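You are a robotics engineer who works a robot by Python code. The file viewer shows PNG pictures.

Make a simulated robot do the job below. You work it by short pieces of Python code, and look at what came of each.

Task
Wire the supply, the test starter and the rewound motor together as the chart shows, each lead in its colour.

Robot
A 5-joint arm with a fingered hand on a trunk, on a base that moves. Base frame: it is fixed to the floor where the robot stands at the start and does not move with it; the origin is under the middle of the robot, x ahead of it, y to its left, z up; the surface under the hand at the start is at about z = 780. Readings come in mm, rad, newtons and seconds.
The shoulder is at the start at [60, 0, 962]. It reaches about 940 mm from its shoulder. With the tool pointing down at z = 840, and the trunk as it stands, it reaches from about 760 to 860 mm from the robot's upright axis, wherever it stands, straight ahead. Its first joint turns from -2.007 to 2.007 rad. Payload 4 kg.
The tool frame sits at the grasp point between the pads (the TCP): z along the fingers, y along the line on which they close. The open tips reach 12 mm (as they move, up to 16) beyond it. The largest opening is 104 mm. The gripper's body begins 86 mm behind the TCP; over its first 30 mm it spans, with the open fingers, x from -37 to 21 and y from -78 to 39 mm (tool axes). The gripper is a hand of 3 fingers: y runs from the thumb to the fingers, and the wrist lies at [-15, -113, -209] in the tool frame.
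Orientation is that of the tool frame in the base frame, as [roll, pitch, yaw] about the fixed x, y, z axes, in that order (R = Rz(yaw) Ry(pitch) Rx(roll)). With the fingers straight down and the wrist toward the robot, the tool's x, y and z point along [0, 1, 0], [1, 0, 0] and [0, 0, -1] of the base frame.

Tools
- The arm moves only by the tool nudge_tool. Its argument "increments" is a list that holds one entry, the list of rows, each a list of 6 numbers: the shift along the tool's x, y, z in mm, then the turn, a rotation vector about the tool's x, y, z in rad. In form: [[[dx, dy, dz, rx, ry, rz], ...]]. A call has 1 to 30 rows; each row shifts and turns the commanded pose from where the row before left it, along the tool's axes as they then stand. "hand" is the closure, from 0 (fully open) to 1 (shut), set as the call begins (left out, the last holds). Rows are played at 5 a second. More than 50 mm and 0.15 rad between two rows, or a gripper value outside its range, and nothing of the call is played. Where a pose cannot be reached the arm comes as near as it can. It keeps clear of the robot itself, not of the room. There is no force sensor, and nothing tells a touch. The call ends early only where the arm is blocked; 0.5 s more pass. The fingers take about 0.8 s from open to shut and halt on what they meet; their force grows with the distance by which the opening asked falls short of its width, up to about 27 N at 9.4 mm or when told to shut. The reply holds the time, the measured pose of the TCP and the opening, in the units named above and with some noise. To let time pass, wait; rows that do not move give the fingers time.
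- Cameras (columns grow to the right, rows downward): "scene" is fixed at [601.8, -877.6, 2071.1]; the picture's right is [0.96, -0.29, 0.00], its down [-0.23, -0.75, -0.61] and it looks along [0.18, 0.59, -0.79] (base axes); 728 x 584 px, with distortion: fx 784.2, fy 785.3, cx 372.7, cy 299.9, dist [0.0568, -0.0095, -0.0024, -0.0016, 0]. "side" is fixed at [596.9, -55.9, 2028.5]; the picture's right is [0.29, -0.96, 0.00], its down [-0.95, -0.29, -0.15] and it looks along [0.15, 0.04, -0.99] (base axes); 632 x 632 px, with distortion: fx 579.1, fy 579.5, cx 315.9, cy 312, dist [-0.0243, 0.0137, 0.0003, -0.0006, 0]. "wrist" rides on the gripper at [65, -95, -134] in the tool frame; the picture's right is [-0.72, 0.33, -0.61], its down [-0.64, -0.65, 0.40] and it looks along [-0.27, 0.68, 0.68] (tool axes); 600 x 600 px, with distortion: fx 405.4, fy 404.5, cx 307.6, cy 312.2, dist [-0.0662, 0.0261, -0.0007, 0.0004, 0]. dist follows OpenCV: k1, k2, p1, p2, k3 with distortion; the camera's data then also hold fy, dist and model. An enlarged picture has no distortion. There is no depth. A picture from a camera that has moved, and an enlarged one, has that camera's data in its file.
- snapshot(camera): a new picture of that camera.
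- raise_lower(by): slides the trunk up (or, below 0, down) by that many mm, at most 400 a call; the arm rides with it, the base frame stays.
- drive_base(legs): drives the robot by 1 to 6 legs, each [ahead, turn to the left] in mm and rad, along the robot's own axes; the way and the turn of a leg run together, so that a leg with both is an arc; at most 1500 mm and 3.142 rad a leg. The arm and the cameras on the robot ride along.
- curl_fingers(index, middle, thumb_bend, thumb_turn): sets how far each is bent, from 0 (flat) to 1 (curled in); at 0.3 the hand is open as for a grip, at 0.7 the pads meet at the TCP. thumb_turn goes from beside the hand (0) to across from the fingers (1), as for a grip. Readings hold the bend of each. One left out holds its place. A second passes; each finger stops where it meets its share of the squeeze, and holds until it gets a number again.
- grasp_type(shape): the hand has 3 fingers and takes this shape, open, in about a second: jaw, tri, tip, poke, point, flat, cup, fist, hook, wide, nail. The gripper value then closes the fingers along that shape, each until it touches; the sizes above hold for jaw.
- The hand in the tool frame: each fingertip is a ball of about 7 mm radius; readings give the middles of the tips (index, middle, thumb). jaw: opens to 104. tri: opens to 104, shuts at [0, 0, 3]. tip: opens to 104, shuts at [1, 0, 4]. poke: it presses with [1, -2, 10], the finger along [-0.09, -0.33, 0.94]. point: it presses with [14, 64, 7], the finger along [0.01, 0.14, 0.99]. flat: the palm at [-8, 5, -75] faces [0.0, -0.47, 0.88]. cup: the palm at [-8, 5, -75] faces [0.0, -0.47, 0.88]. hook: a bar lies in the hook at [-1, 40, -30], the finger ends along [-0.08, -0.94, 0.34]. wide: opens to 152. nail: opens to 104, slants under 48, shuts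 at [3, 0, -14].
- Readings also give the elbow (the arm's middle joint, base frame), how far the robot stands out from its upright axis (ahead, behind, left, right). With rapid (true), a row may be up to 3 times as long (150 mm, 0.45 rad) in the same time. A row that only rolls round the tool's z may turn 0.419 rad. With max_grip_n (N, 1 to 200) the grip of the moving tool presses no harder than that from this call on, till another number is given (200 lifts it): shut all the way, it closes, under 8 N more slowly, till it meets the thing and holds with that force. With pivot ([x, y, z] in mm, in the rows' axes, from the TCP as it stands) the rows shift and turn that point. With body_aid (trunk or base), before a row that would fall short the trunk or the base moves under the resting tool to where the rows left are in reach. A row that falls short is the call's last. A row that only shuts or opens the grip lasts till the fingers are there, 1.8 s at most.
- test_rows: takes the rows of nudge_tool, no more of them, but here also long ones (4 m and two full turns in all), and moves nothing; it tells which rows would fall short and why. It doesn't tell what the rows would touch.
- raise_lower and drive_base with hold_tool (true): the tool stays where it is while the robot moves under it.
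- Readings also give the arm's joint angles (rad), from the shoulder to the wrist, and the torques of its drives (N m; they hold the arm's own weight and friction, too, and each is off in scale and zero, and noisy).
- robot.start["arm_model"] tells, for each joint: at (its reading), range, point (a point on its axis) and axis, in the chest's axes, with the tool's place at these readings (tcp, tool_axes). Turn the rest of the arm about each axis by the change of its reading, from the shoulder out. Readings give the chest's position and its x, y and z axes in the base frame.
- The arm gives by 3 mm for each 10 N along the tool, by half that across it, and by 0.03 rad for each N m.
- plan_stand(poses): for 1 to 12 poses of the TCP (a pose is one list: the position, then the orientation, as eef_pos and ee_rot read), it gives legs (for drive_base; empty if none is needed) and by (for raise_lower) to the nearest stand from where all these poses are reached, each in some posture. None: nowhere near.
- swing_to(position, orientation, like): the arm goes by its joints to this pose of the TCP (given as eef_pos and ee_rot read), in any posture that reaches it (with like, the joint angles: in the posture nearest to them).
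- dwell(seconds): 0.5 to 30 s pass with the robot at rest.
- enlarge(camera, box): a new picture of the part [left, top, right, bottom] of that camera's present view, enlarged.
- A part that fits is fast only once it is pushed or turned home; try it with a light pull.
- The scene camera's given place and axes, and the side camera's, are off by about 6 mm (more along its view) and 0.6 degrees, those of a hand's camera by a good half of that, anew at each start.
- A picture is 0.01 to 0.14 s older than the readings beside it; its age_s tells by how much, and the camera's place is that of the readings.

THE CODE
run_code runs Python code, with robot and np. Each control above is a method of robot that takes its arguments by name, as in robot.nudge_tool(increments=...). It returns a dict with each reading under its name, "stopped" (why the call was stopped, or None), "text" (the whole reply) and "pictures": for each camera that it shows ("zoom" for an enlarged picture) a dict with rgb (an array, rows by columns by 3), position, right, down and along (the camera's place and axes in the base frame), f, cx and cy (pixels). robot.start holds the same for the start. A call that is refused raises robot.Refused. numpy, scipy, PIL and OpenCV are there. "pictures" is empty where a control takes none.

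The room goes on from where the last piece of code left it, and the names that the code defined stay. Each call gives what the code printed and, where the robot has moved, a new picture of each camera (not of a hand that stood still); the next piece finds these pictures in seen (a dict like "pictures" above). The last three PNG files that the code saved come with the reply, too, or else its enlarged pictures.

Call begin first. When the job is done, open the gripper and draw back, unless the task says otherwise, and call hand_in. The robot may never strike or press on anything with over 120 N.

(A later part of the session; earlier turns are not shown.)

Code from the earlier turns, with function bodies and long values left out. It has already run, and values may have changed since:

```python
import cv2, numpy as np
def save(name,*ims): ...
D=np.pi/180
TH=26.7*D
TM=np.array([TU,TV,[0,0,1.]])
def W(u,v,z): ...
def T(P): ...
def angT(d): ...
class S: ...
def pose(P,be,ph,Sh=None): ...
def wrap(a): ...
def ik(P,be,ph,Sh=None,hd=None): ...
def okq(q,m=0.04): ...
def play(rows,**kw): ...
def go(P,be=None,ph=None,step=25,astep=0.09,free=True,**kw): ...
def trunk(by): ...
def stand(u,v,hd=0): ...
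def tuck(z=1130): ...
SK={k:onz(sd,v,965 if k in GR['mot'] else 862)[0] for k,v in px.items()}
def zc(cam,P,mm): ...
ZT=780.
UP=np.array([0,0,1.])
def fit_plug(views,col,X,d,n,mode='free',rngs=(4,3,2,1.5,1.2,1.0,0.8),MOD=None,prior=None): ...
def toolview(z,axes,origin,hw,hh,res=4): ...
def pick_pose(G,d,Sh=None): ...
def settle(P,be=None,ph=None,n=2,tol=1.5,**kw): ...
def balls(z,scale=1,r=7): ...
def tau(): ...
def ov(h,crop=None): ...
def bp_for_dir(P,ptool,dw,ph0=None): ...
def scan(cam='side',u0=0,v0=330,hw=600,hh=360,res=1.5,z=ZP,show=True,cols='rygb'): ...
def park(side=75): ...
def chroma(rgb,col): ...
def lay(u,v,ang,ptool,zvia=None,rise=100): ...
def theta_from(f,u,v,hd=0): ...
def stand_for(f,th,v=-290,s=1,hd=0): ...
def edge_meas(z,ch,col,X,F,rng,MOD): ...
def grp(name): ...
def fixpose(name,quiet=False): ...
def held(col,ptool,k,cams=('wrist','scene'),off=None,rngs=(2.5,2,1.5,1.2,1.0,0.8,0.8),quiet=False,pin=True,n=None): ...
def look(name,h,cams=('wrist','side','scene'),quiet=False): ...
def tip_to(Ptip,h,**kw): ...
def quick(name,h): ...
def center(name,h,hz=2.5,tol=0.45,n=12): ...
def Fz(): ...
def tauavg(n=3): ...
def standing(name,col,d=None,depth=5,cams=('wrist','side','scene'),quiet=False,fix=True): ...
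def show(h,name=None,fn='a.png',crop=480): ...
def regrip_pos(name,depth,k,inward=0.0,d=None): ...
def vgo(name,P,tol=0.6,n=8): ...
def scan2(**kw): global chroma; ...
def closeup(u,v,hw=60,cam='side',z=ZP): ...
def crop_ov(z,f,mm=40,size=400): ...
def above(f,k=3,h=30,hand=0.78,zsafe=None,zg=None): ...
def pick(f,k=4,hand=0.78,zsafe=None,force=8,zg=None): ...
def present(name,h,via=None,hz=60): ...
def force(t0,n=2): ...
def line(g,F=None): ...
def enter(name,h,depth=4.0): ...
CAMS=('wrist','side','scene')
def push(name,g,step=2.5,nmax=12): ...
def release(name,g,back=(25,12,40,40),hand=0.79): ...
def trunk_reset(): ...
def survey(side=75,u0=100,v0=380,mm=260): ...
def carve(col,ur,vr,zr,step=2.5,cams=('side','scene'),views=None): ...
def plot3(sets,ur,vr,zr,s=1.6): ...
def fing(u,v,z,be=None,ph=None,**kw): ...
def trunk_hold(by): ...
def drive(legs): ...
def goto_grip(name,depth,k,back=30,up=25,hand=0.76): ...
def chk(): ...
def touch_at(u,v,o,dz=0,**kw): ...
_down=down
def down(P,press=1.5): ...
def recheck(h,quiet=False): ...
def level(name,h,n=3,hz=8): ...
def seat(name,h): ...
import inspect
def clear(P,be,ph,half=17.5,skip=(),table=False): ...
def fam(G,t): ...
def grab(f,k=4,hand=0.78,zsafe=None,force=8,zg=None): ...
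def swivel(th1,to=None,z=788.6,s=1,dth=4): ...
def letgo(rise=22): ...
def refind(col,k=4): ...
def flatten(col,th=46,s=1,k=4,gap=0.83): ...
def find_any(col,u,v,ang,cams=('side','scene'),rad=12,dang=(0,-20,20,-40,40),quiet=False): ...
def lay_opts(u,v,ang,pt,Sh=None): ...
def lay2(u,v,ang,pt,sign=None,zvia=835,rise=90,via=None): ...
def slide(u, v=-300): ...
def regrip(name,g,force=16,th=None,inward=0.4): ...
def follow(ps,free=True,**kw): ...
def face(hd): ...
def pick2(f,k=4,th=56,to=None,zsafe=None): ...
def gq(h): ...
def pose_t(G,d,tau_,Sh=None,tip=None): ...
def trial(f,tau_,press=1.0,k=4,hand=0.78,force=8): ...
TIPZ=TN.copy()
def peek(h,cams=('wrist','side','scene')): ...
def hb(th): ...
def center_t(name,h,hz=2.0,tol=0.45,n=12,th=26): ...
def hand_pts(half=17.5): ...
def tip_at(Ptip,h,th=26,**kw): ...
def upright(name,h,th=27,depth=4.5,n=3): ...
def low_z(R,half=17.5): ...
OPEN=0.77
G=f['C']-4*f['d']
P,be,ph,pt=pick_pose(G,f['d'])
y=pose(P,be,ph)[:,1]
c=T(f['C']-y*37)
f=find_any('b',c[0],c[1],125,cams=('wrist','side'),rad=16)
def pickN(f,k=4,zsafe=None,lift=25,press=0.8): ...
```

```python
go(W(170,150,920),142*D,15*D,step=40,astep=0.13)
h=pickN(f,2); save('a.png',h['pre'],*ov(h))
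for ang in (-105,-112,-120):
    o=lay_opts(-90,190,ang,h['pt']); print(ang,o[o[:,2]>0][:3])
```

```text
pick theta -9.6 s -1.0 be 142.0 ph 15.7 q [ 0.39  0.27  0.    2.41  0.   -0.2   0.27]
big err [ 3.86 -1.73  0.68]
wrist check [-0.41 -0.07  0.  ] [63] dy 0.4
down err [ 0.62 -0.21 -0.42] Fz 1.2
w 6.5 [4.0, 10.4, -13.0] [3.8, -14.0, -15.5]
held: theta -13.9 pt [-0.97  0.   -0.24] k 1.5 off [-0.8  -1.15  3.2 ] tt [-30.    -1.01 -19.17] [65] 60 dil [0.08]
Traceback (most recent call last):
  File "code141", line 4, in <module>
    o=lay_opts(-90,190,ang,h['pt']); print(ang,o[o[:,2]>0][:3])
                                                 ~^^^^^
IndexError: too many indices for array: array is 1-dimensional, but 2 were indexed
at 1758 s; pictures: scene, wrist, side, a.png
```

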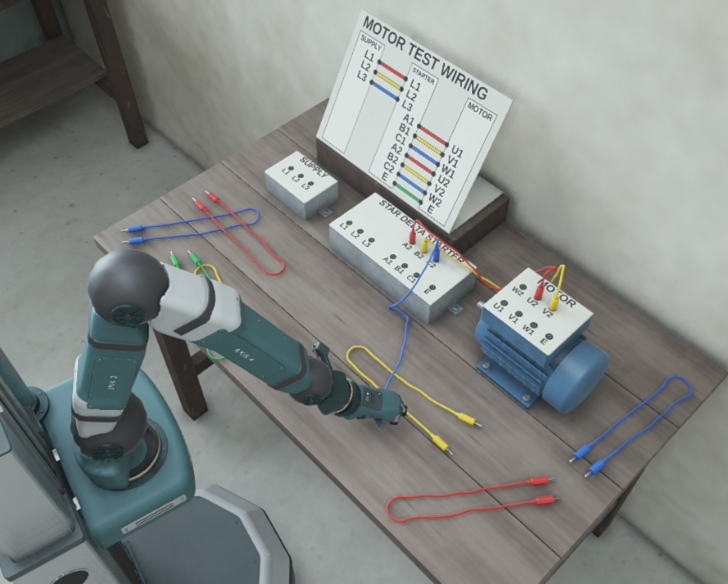

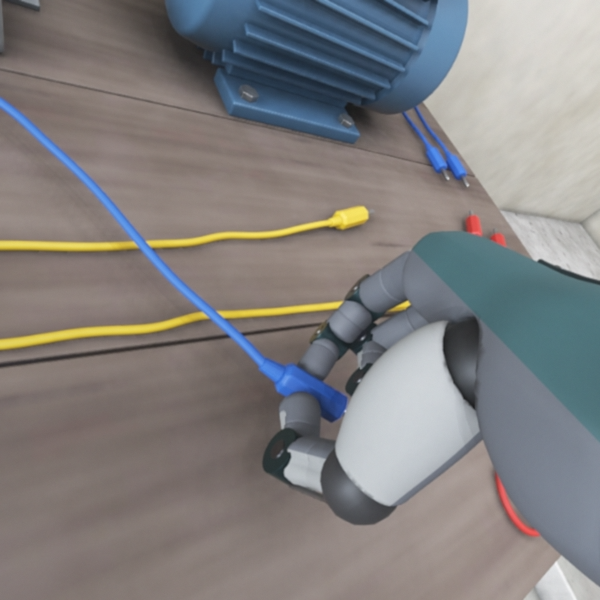

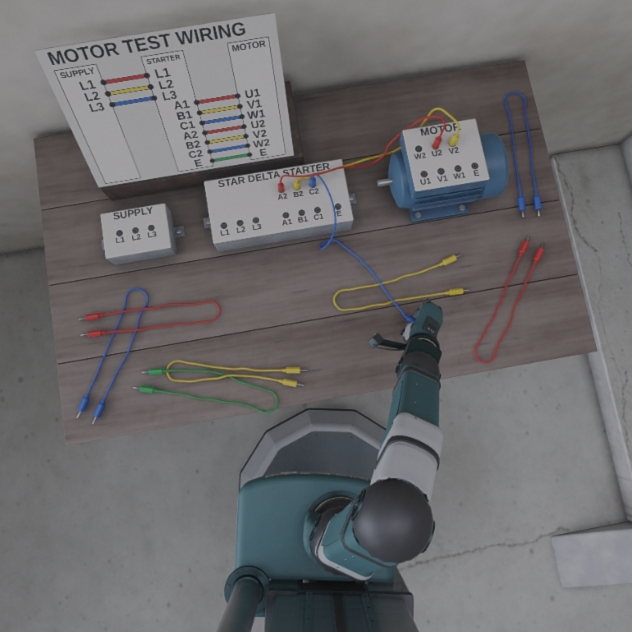

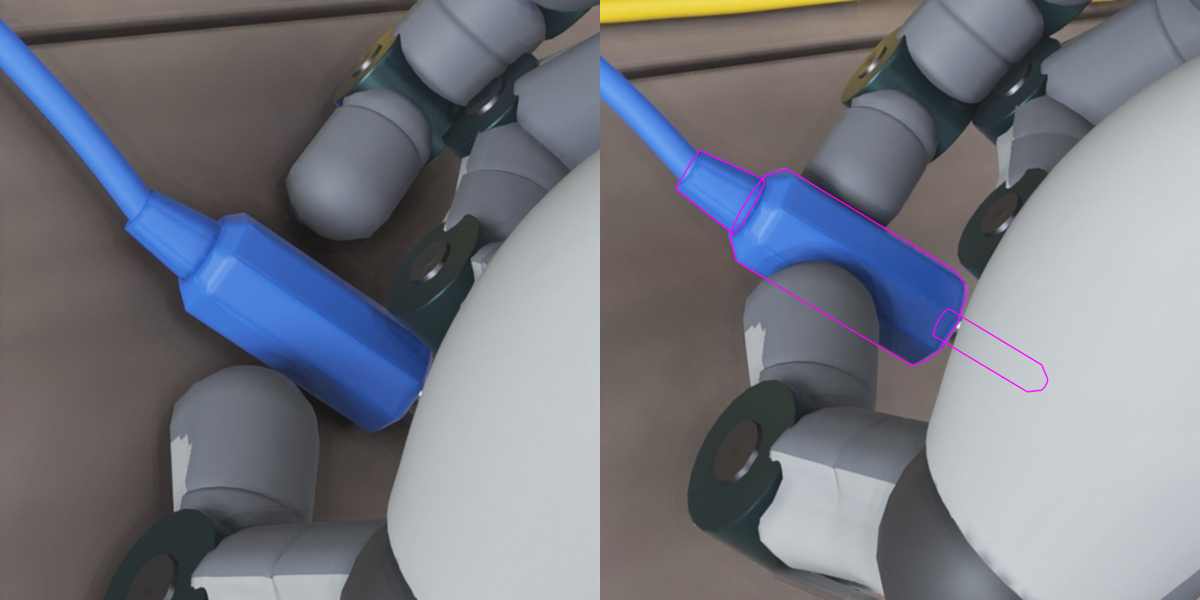

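```python
def lay_opts(u,v,ang,pt,Sh=None):
    Pp=W(u,v,795); out=[]
    for be in np.arange(150,215,5)*D:
        phs=np.linspace(-169,169,35)*D; hs=[wrap(angT(pose(Pp,be,p)@pt)*D-ang*D) for p in phs]
        for p0,p1,a,b in zip(phs,phs[1:],hs,hs[1:]):
            if a*b>0 or abs(a-b)>1: continue
            ph=p0+(p1-p0)*a/(a-b); R=pose(Pp,be,ph)
            if not okq(ik(Pp,be,ph)): continue
            pitch=np.degrees(np.arcsin((R@pt)[2])); yt=np.degrees(np.arcsin(R[2,1])); hz=-low_z(R,14)+(R@TIPZ)[2]
            out.append((abs(pitch)*0.3+hz,be/D,ph/D,pitch,yt,hz))
    return np.array(sorted(out)).reshape(-1,6)
for ang in (-100,-105,-110,-115,-120,-125):
    o=lay_opts(-70,180,ang,h['pt']); o=o[o[:,2]>0]; print(ang,o[:1])
    if len(o) and o[0,5]<17: break
lay2(-70,180,ang,h['pt'],sign=1,via=(70,130),rise=80)
go(W(100,120,980),140*D,0,astep=0.13,step=35)
f=find_any('b',-70,180,ang,rad=20); save('a.png',closeup(-30,240,130),*ov(f,crop=500)); print(theta_from(f,*T(S.C)[:2],(TH-S.hd)/D))
```

```text
-100 []
-105 []
-110 [[ 16.9  210.   166.92  20.19  -7.58  10.84]]
lay [ 16.9 210.  166.9  20.2  -7.6  10.8] [('starter', 74.1, 12), ('A2', 139.5, 12), ('B2', 141.0, 12)]
at release w 6.5 [-1.23  1.19  0.38]
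Traceback (most recent call last):
  File "code142", line 16, in <module>
    go(W(100,120,980),140*D,0,astep=0.13,step=35)
    ~~^^^^^^^^^^^^^^^^^^^^^^^^^^^^^^^^^^^^^^^^^^^
  File "code9", line 31, in go
    return follow(path(P,be,ph,step,astep),free,**kw)
                  ~~~~^^^^^^^^^^^^^^^^^^^^
  File "code9", line 15, in path
    if not okq(q,0.0): raise Exception('unreachable %s %s'%(T(Pi),q))
                       ^^^^^^^^^^^^^^^^^^^^^^^^^^^^^^^^^^^^^^^^^^^^^^
Exception: unreachable [100. 120. 980.] [ 0.17 -0.33  0.    2.32  0.    0.45  0.  ]
at 1773 s; pictures: scene, wrist, side
```

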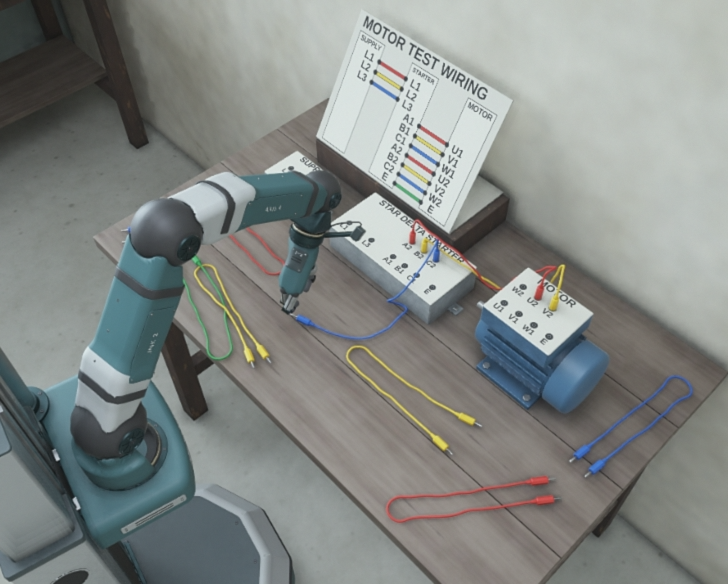

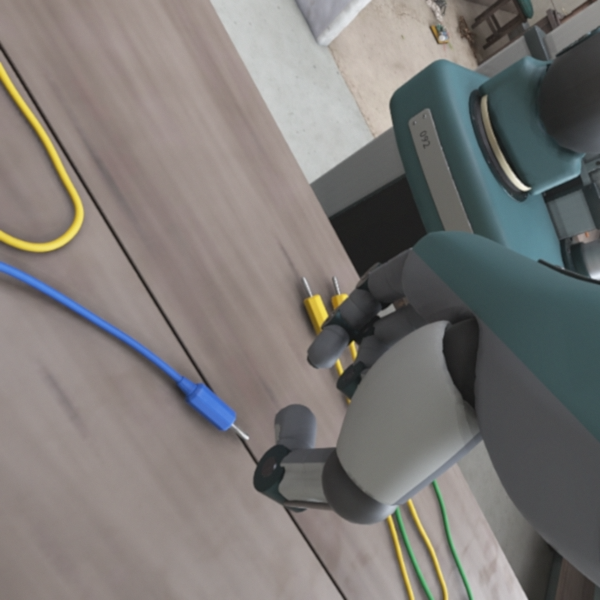

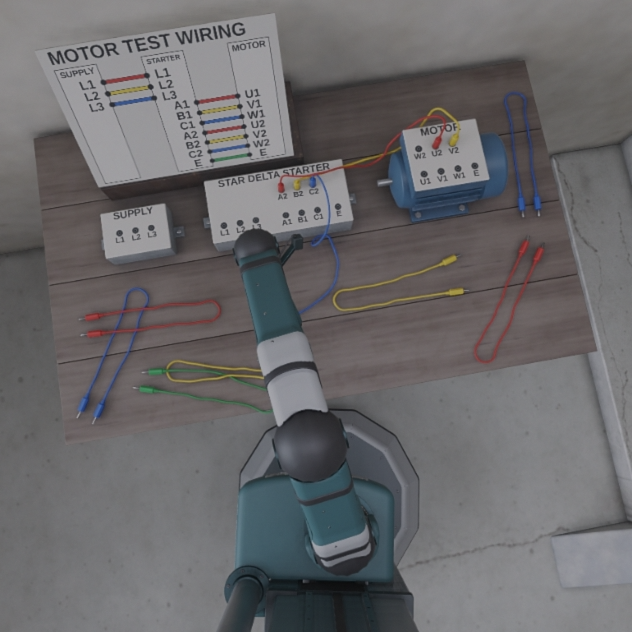

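```python
f=find_any('b',-70,180,-110,cams=('scene','wrist'),rad=15); print(theta_from(f,*T(S.C)[:2],(TH-S.hd)/D))
go(W(-70,190,890),143*D,-10*D,astep=0.13,step=35)
h=pickN(f,4,lift=0); swivel(22,z=788.6); go(S.Pc+[0,0,8],step=4); go(S.Pc+[0,0,22],step=8)
h2=held('b',[np.cos(.2),0,np.sin(.2)],4,cams=('wrist',),pin=False,off=np.array([0,-1.5,2.]),rngs=(6,4,3,2,1.5,1.2,1.0,0.8,0.8)); print(S.w); save('a.png',h['pre'],*ov(h),*ov(h2)); h=h2
```

```text
b C [-72.99 181.41 786.5 ] ang -106.9 [47, 85] 111 med 0.07
(np.float64(-9.014964562815472), np.float64(1.0), array([-0.28,  0.26,  0.  ,  2.41,  0.  , -0.18, -0.26]))
pick theta -9.4 s 1.0 be 142.0 ph -15.4 q [-0.27  0.25  0.    2.41  0.   -0.18 -0.27]
wrist check [-0.06 -1.2   0.  ] [54] dy -1.4
down err [-0.09 -0.79  0.43] Fz 2.2
w 5.9 [3.2, 7.8, -14.4] [3.2, -13.7, -15.0]
held: theta -7.3 pt [ 0.99  0.01 -0.13] k 3.1 off [ 0.64 -0.81  4.96] tt [ 36.73  -0.62 -13.97] [55] 54 dil [0.16]
swivel clear ('starter', 110.9, 4)
swivelled w 6.9 [-0.39 -0.17 -0.  ]
held: theta 9.0 pt [ 0.97 -0.17  0.15] k 3.8 off [-1.03 -0.78  5.69] tt [35.16 -6.64 -3.57] [51] 44 dil [0.2]
6.9
at 1790 s; pictures: scene, wrist, side, a.png
```

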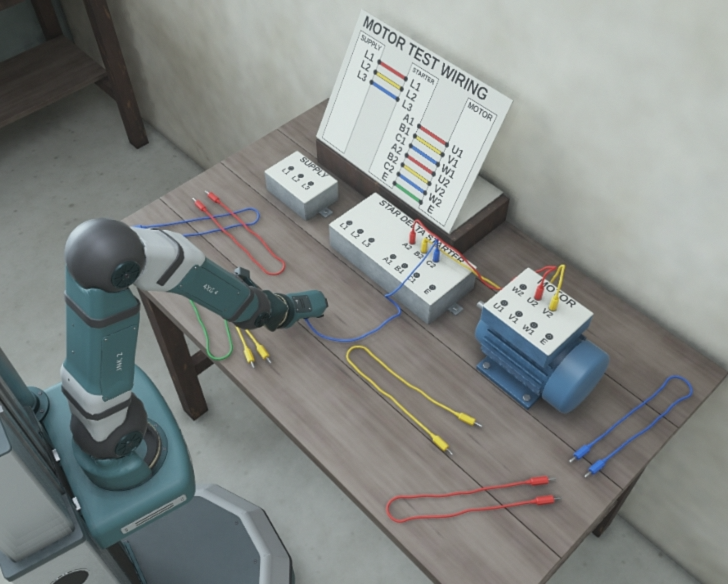

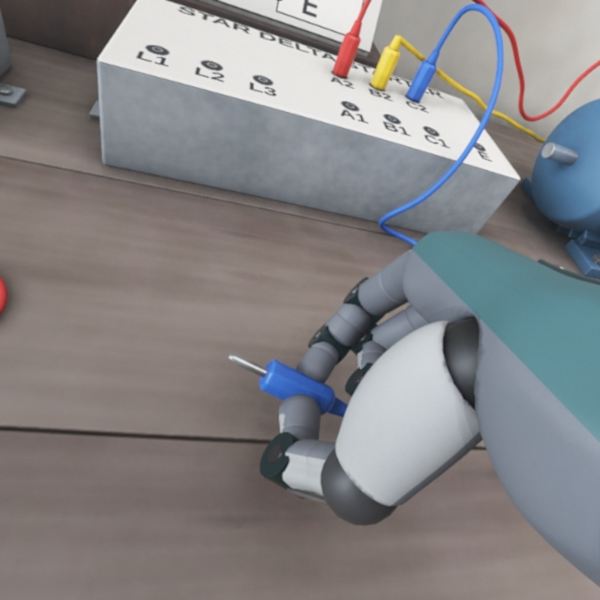

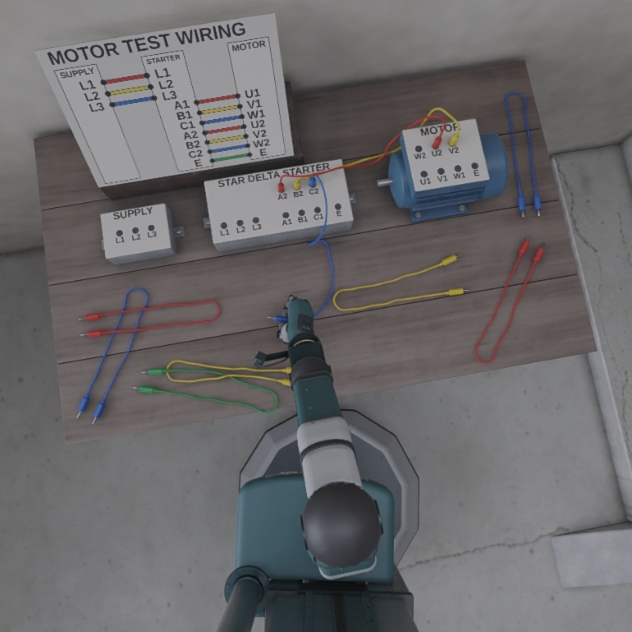

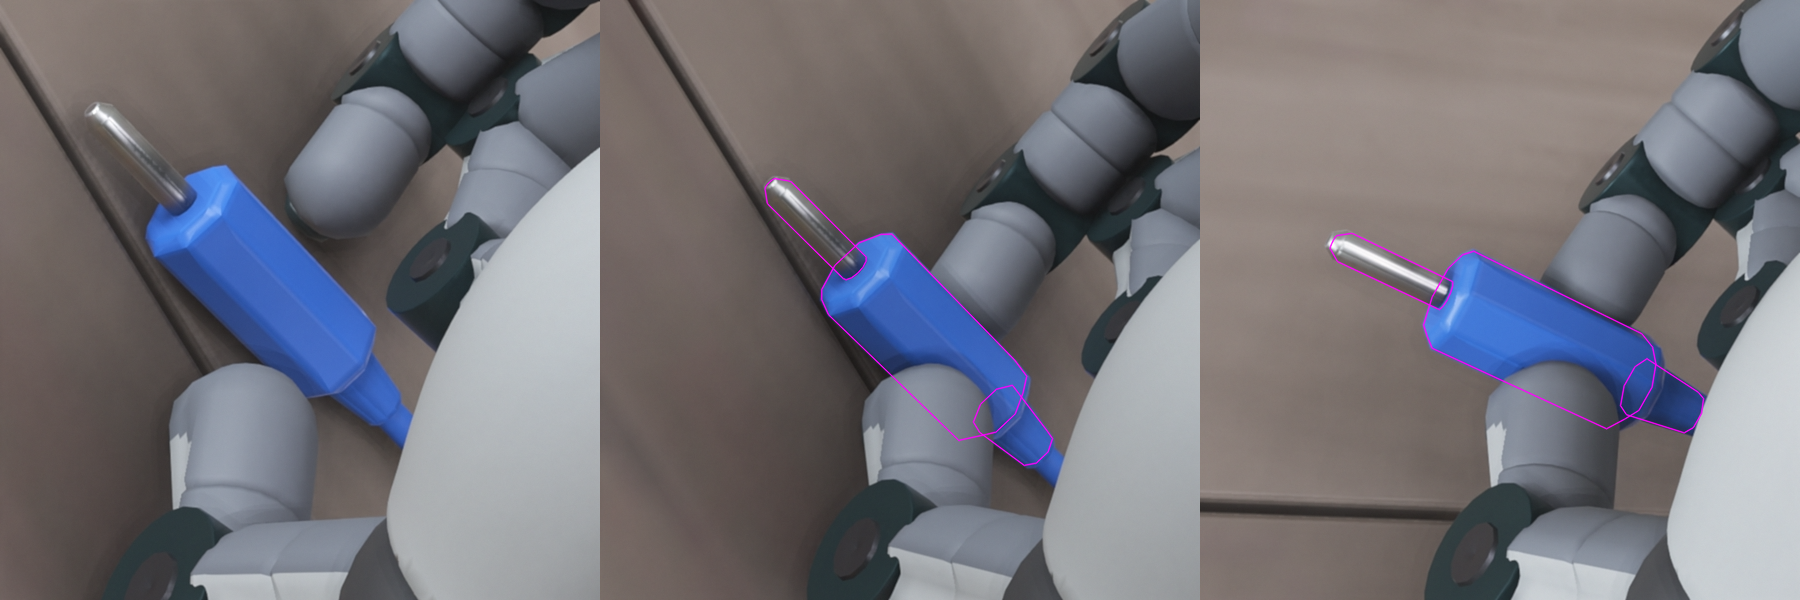

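```python
src=inspect.getsource(held).replace('(c[1]+0.7)','(c[1]-YP)'); YP=-2.0; exec(src)
def hfit(col,ths=(5,20),k=4):
    best=None
    for te in ths:
        h=held(col,[np.cos(te*D),0,np.sin(te*D)],k,cams=('wrist',),pin=False,off=np.array([-.5,-2,2.]),rngs=(4,3,2,1.5,1.2,1.0,0.8,0.8),quiet=True)
        if 'X' in h and (best is None or h['inl']-100*abs(h['pt'][1])>best['inl']-100*abs(best['pt'][1])): best=h
    h=best; print('  held theta %.1f y %.2f k %.1f out %.1f w %.1f'%(np.degrees(np.arctan2(h['pt'][2],h['pt'][0])),h['pt'][1],h['k'],gq(h),S.w),h['inl']); return h
h=hfit('b')
go(W(-40,220,900),step=15); go(W(20,270,1060),step=20); chk(); go(W(140,380,1130),step=20); chk(); h=hfit('b'); a=zc('scene',W(110,420,960),220)
go(W(160,480,1130),*hb(24),astep=0.1); go(W(170,530,1080),step=15); h=hfit('b')
save('b.png',a,zc('scene',W(140,450,960),220),zc('side',W(140,450,960),220))
```

```text
held theta 9.6 y -0.16 k 4.5 out 3.6 w 6.9 47
  held theta -0.2 y -0.12 k 4.1 out 3.8 w 6.9 45
  held theta 0.0 y -0.02 k 3.9 out 3.5 w 6.9 55
at 1803 s; pictures: scene, wrist, side
```

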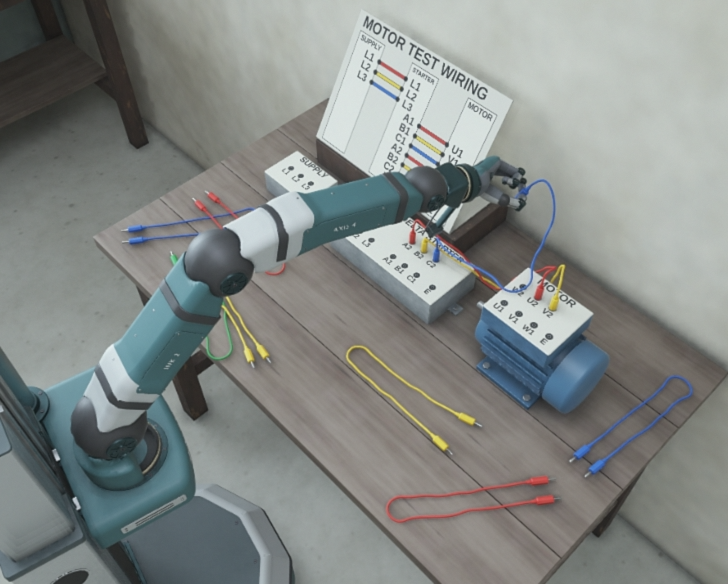

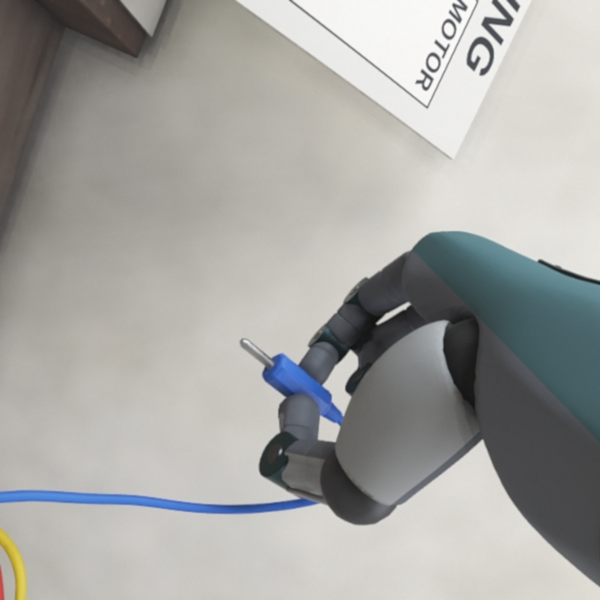

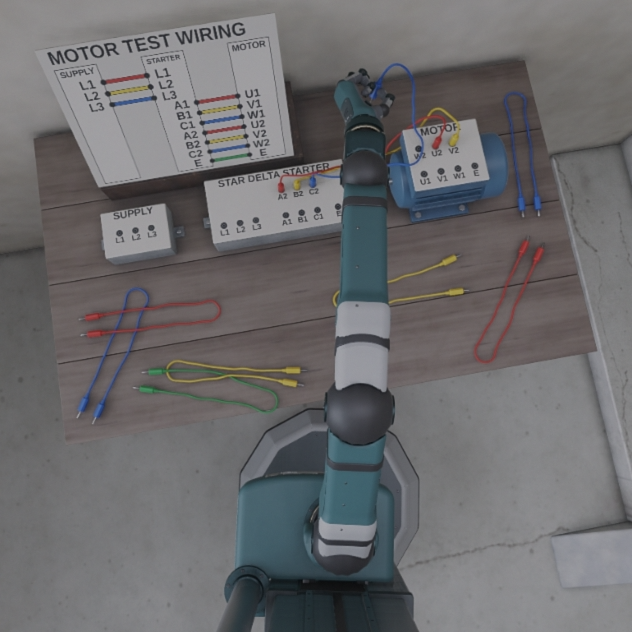

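```python
tip_at(SK['W2']+[0,0,60],h,24,step=12); h=hfit('b',(0,)); tip_at(SK['W2']+[0,0,14],h,24,step=8); h=look('W2',h); show(h,'W2')
save('b.png',zc('scene',W(240,430,970),130),zc('side',W(240,430,970),130))
```

```text
held theta 0.9 y -0.08 k 3.7 out 4.6 w 6.3 54
fixpose ['U1', 'V1', 'W1', 'W2'] d [-0.61 -0.39 -0.3 ] [0.05 0.03 0.12] rms 0.08
held: theta 1.3 pt [ 1.   -0.09  0.02] k 5.1 off [-0.43 -4.15  1.69] tt [ 37.78  -7.53 -12.06] [75, 30, 43] 145 dil [-0.09 -0.05 -0.02]
W2 tip-socket [-1.37 -3.36 13.99] tilt [-16.33 -15.68] w 6.1 P-Pc [-0.48 -0.04  0.28]
at 1808 s; pictures: scene, wrist, side, a.png, b.png
```

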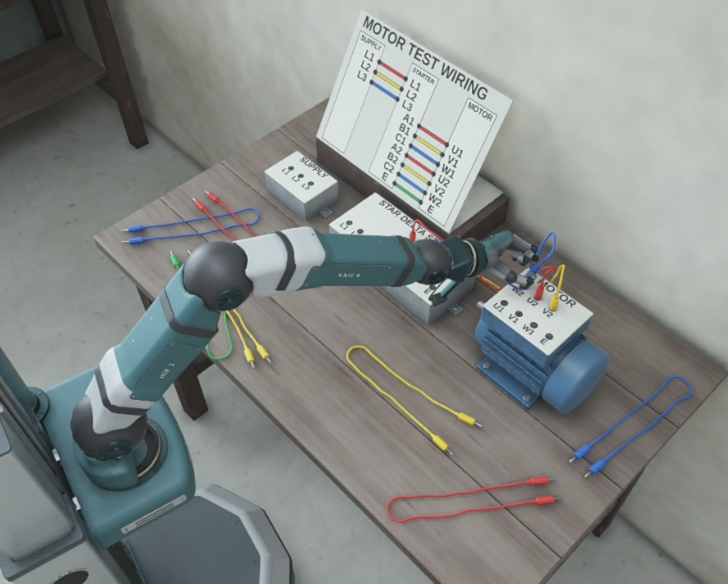

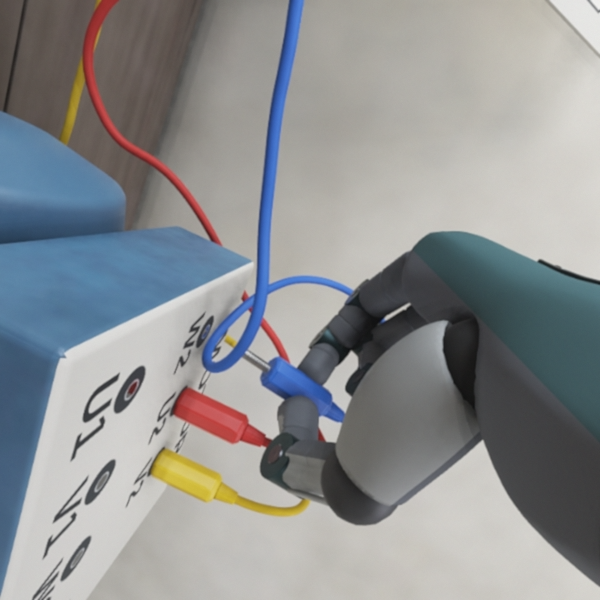

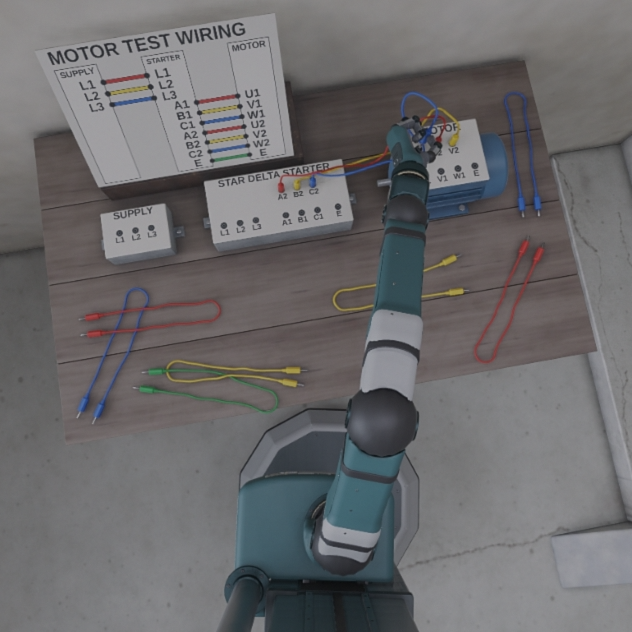

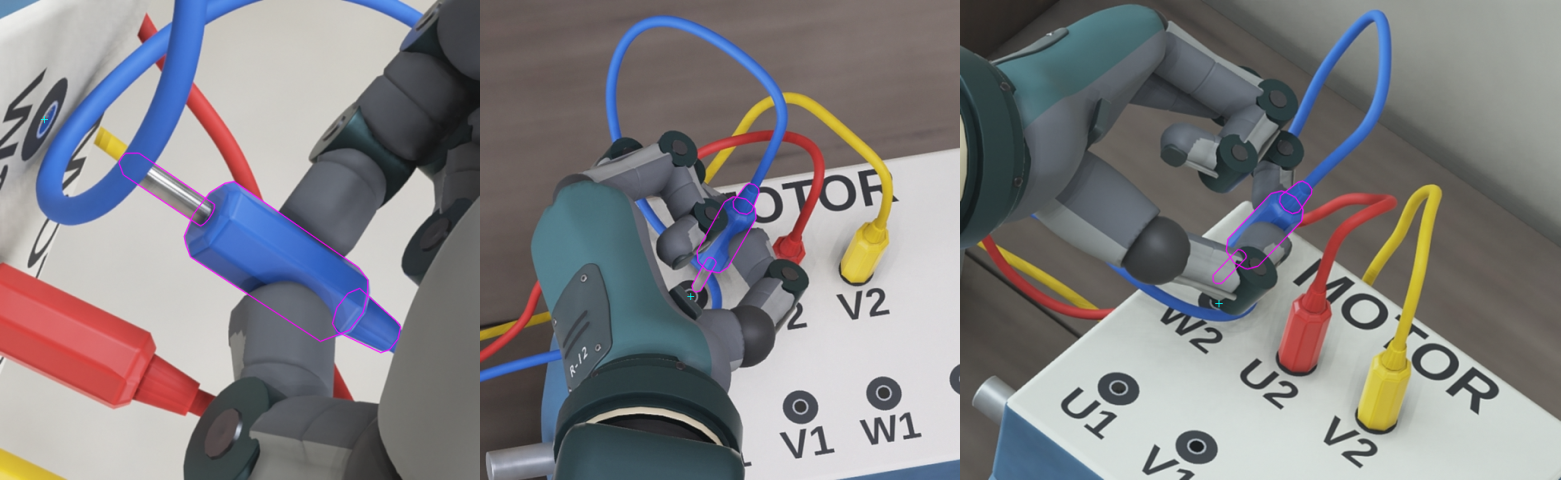

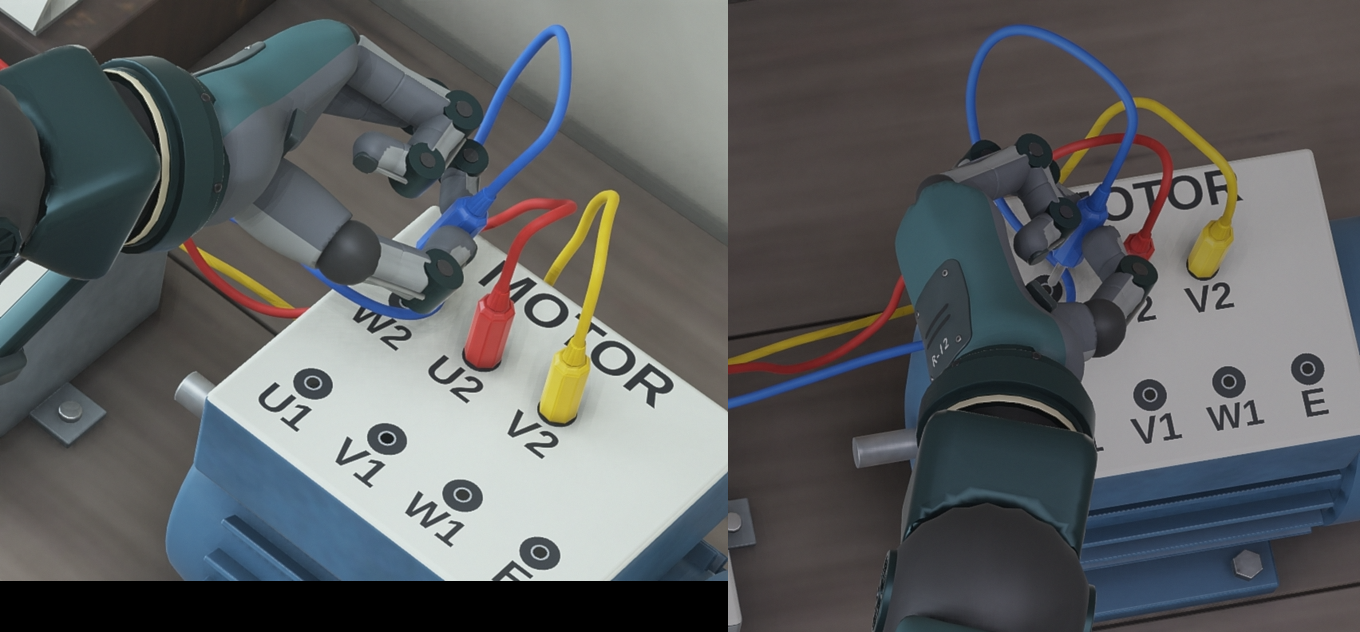

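```python
def mouth(name,h,th=24):
    e,h=center_t(name,h,th=th); t0=tauavg(2); trunk(-(e[2]+2.0)); F=force(t0)
    h2=look(name,h,cams=CAMS,quiet=True); print('F',F)
    if h2['e'][2]>-0.9 or np.hypot(*h2['e'][:2])>2.2: raise Exception('pin not in the mouth')
    return h2
h=mouth('W2',h); g=upright('W2',h); show(g,'W2')
```

```text
W2 tip-socket [ 0.3  -0.38  5.41] tilt [-16.41 -17.79] w 4.9 P-Pc [ 0.35 -0.12  0.53]
  e [-0.32  0.4   3.26]
  e [-0.37 -0.89  2.02]
  e [ 0.34 -0.09  2.77]
W2 tip-socket [-0.87 -0.05 -2.15] tilt [-18.06 -17.24] w 4.9 P-Pc [-0.34 -0.24  0.55]
F [ 0.39  0.69 -0.18]
  depth 2.7 tilt [-10.5 -12.1] k 4.6 off [-0.6 -3.7  1.7] [40, 31, 37] 102 w 6.0 F [-0.2 -0.3  2.5] give 0.6
  depth 3.1 tilt [-4.9 -5.1] k 4.0 off [-0.5 -3.5  1.2] [50, 26, 31] 101 w 5.9 F [-0.3  0.8  1.1] give 0.1
  depth 2.7 tilt [2.9 0.5] k 4.5 off [ 0.1 -3.2 -0.2] [55, 19, 23] 91 w 5.3 F [-0.2  0.6  0.9] give 0.6
at 1825 s; pictures: scene, wrist, side, a.png
```

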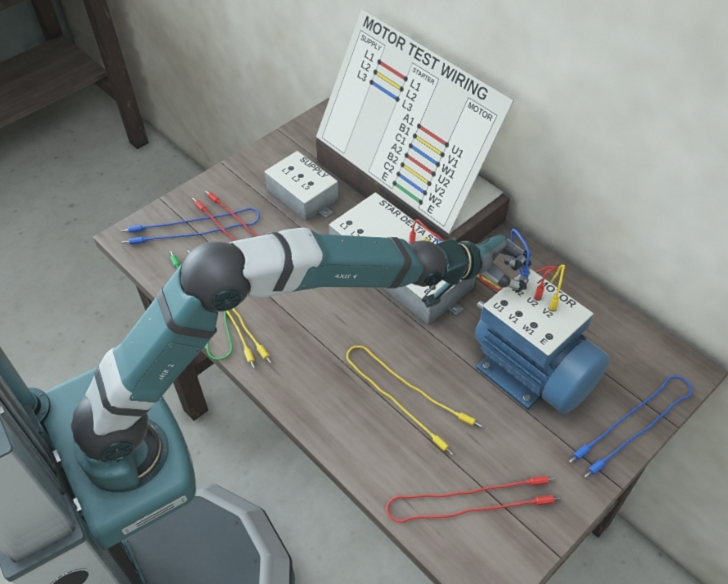

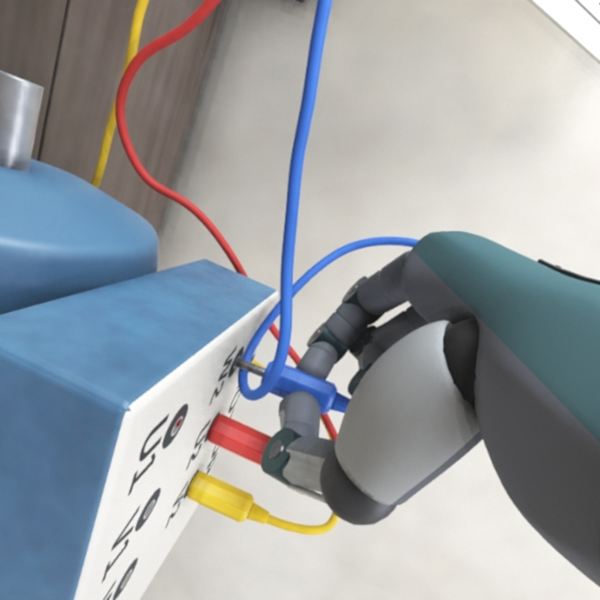

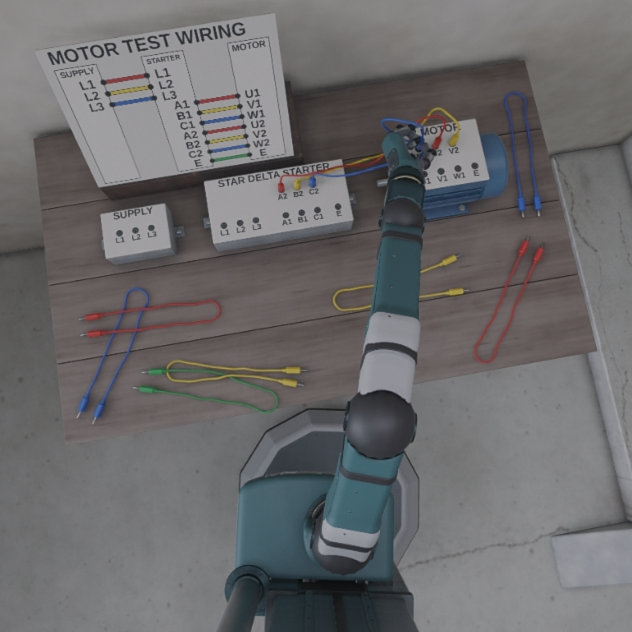

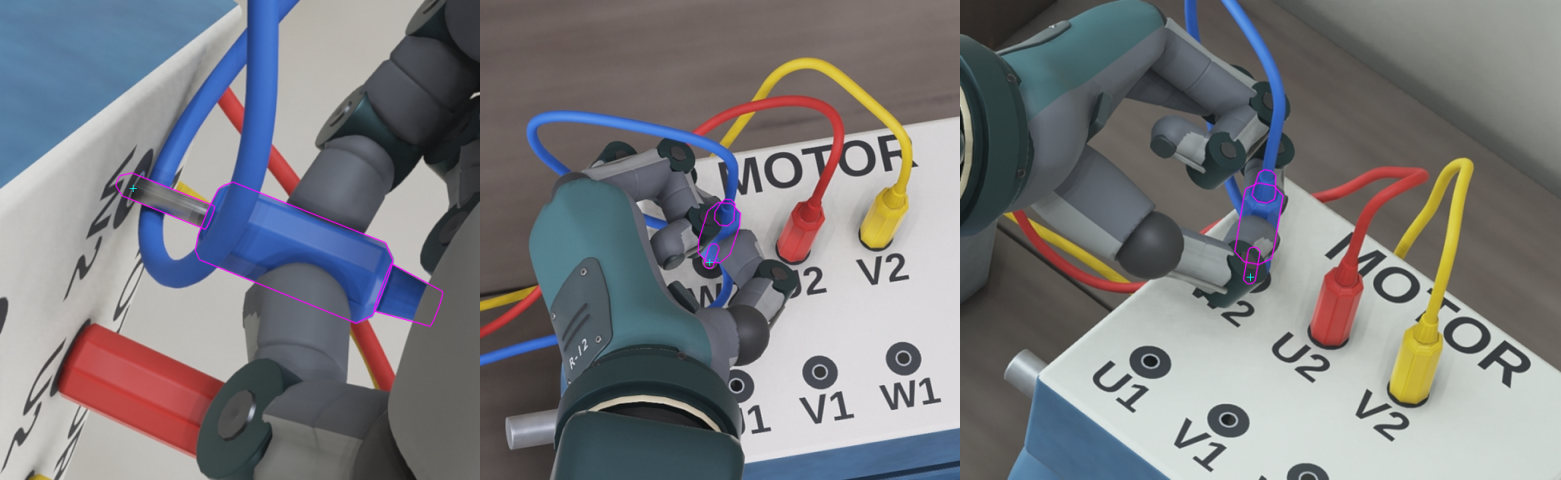

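```python
trunk(22); a=zc('wrist',SK['W2'],60)
go(S.Pc+W(0,0,0)*0+(np.array([-25,25,12.])@TM),step=6); b=zc('wrist',SK['W2'],60)
save('a.png',a,b); save('b.png',zc('scene',W(230,450,970),120),zc('side',W(230,450,970),120))
```

```text
at 1828 s; pictures: scene, wrist, side, a.png, b.png
```

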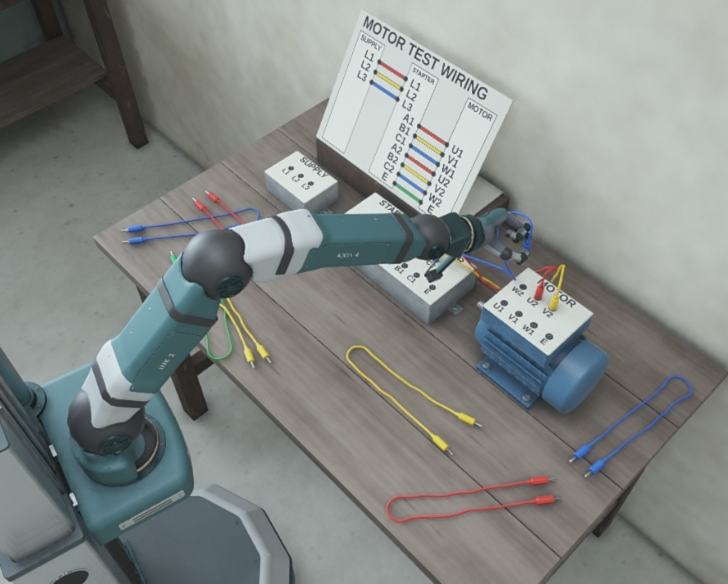

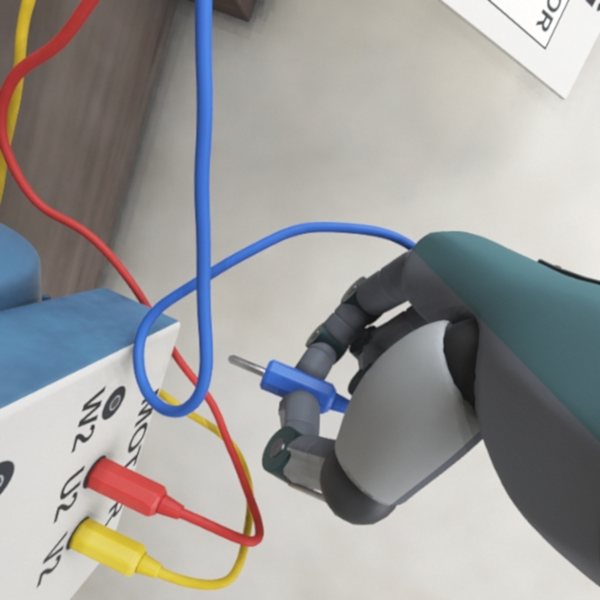

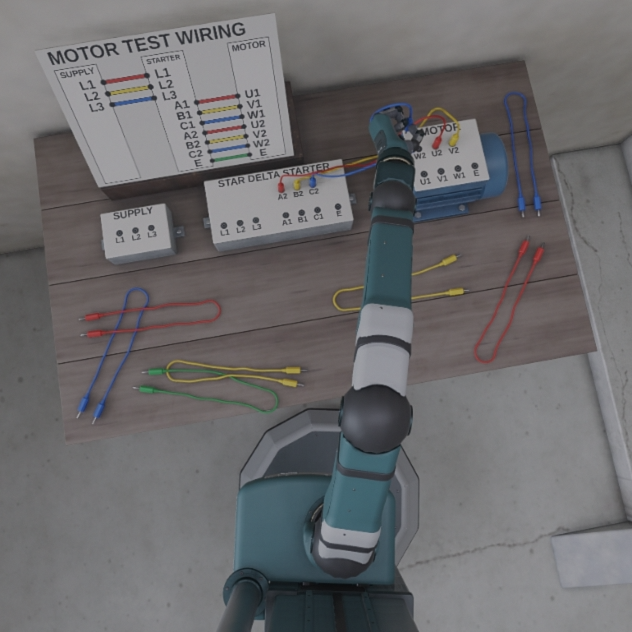

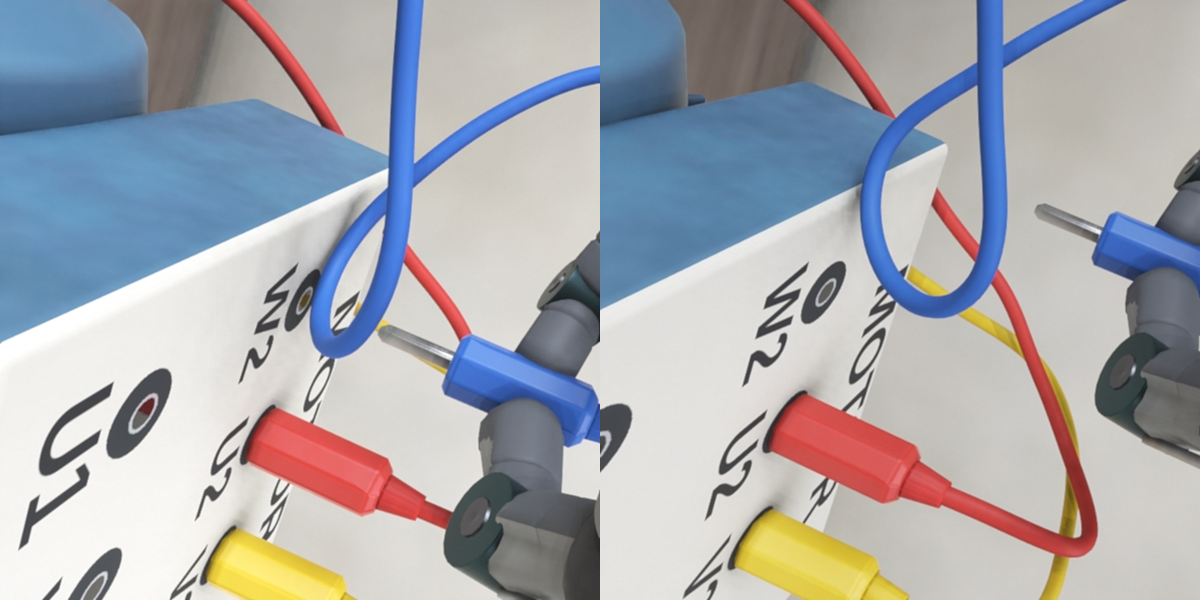

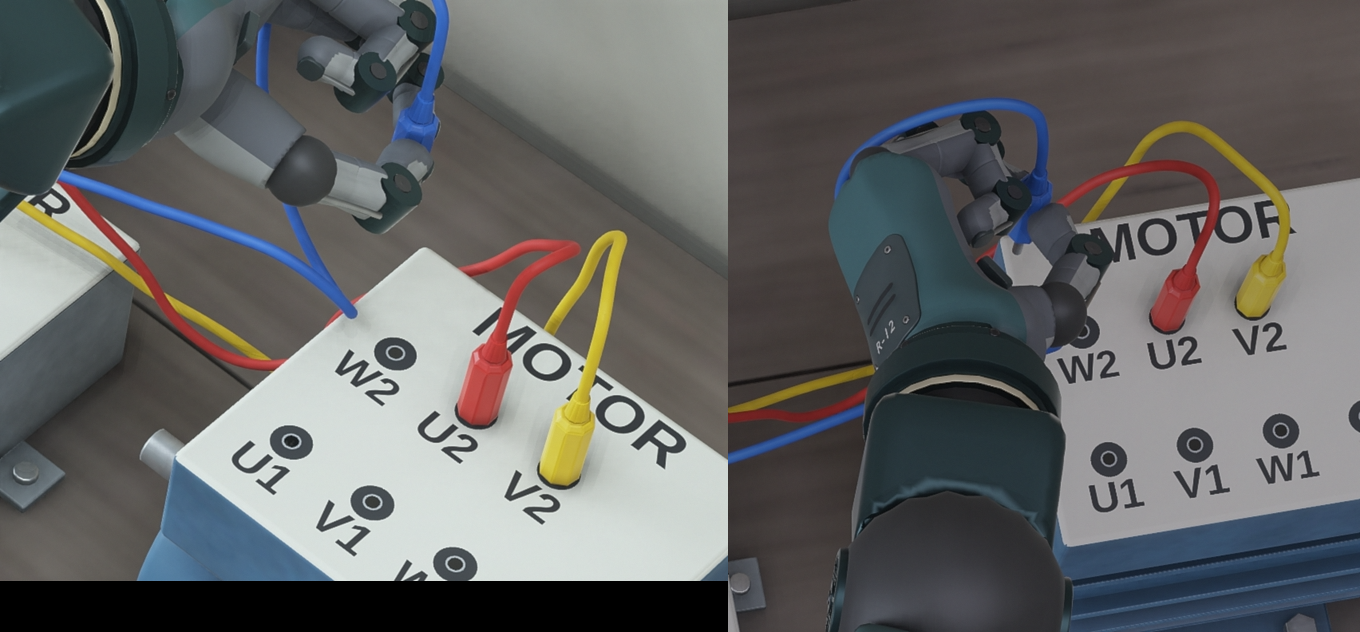

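```python
h=hfit('b',(22,)); p0=T(S.Pc); print(p0)
for P in (W(175,480,p0[2]),W(175,480,p0[2]-50)): print(clear(P,S.be,S.ph))
go(W(175,480,p0[2]),step=10); go(W(175,480,p0[2]-45),step=10); a=zc('scene',W(200,450,950),120)
go(W(200,465,p0[2]-22),step=8); h=hfit('b',(22,5)); tip_at(SK['W2']+[0,0,12],h,25,step=8); h=look('W2',h,cams=CAMS); show(h,'W2')
save('b.png',a,zc('scene',W(230,450,970),120))
```

```text
held theta 27.0 y -0.02 k 4.8 out -0.4 w 2.9 62
[ 231.24  481.99 1016.45]
[('tbox', 67.9, 3), ('U2', 88.1, 3), ('chart', 93.0, 5)]
[('tbox', 31.7, 3), ('motor', 49.8, 3), ('U2', 81.3, 3)]
  held theta 29.9 y -0.01 k 4.5 out -0.7 w 2.0 63
fixpose ['U1', 'V1', 'W1', 'W2'] d [-0.49  2.04 -0.78] [-0.01  0.05  0.11] rms 0.07
held: theta 27.5 pt [ 0.89 -0.04  0.46] k 4.8 off [-0.64 -2.99  0.97] tt [33.38 -4.43  2.91] [74, 20, 33] 124 dil [-0.15 -0.07  0.1 ]
W2 tip-socket [ 0.47  0.45 12.47] tilt [ 3.59 -0.55] w 2.0 P-Pc [-0.03  0.59  0.3 ]
at 1836 s; pictures: scene, wrist, side, a.png, b.png
```

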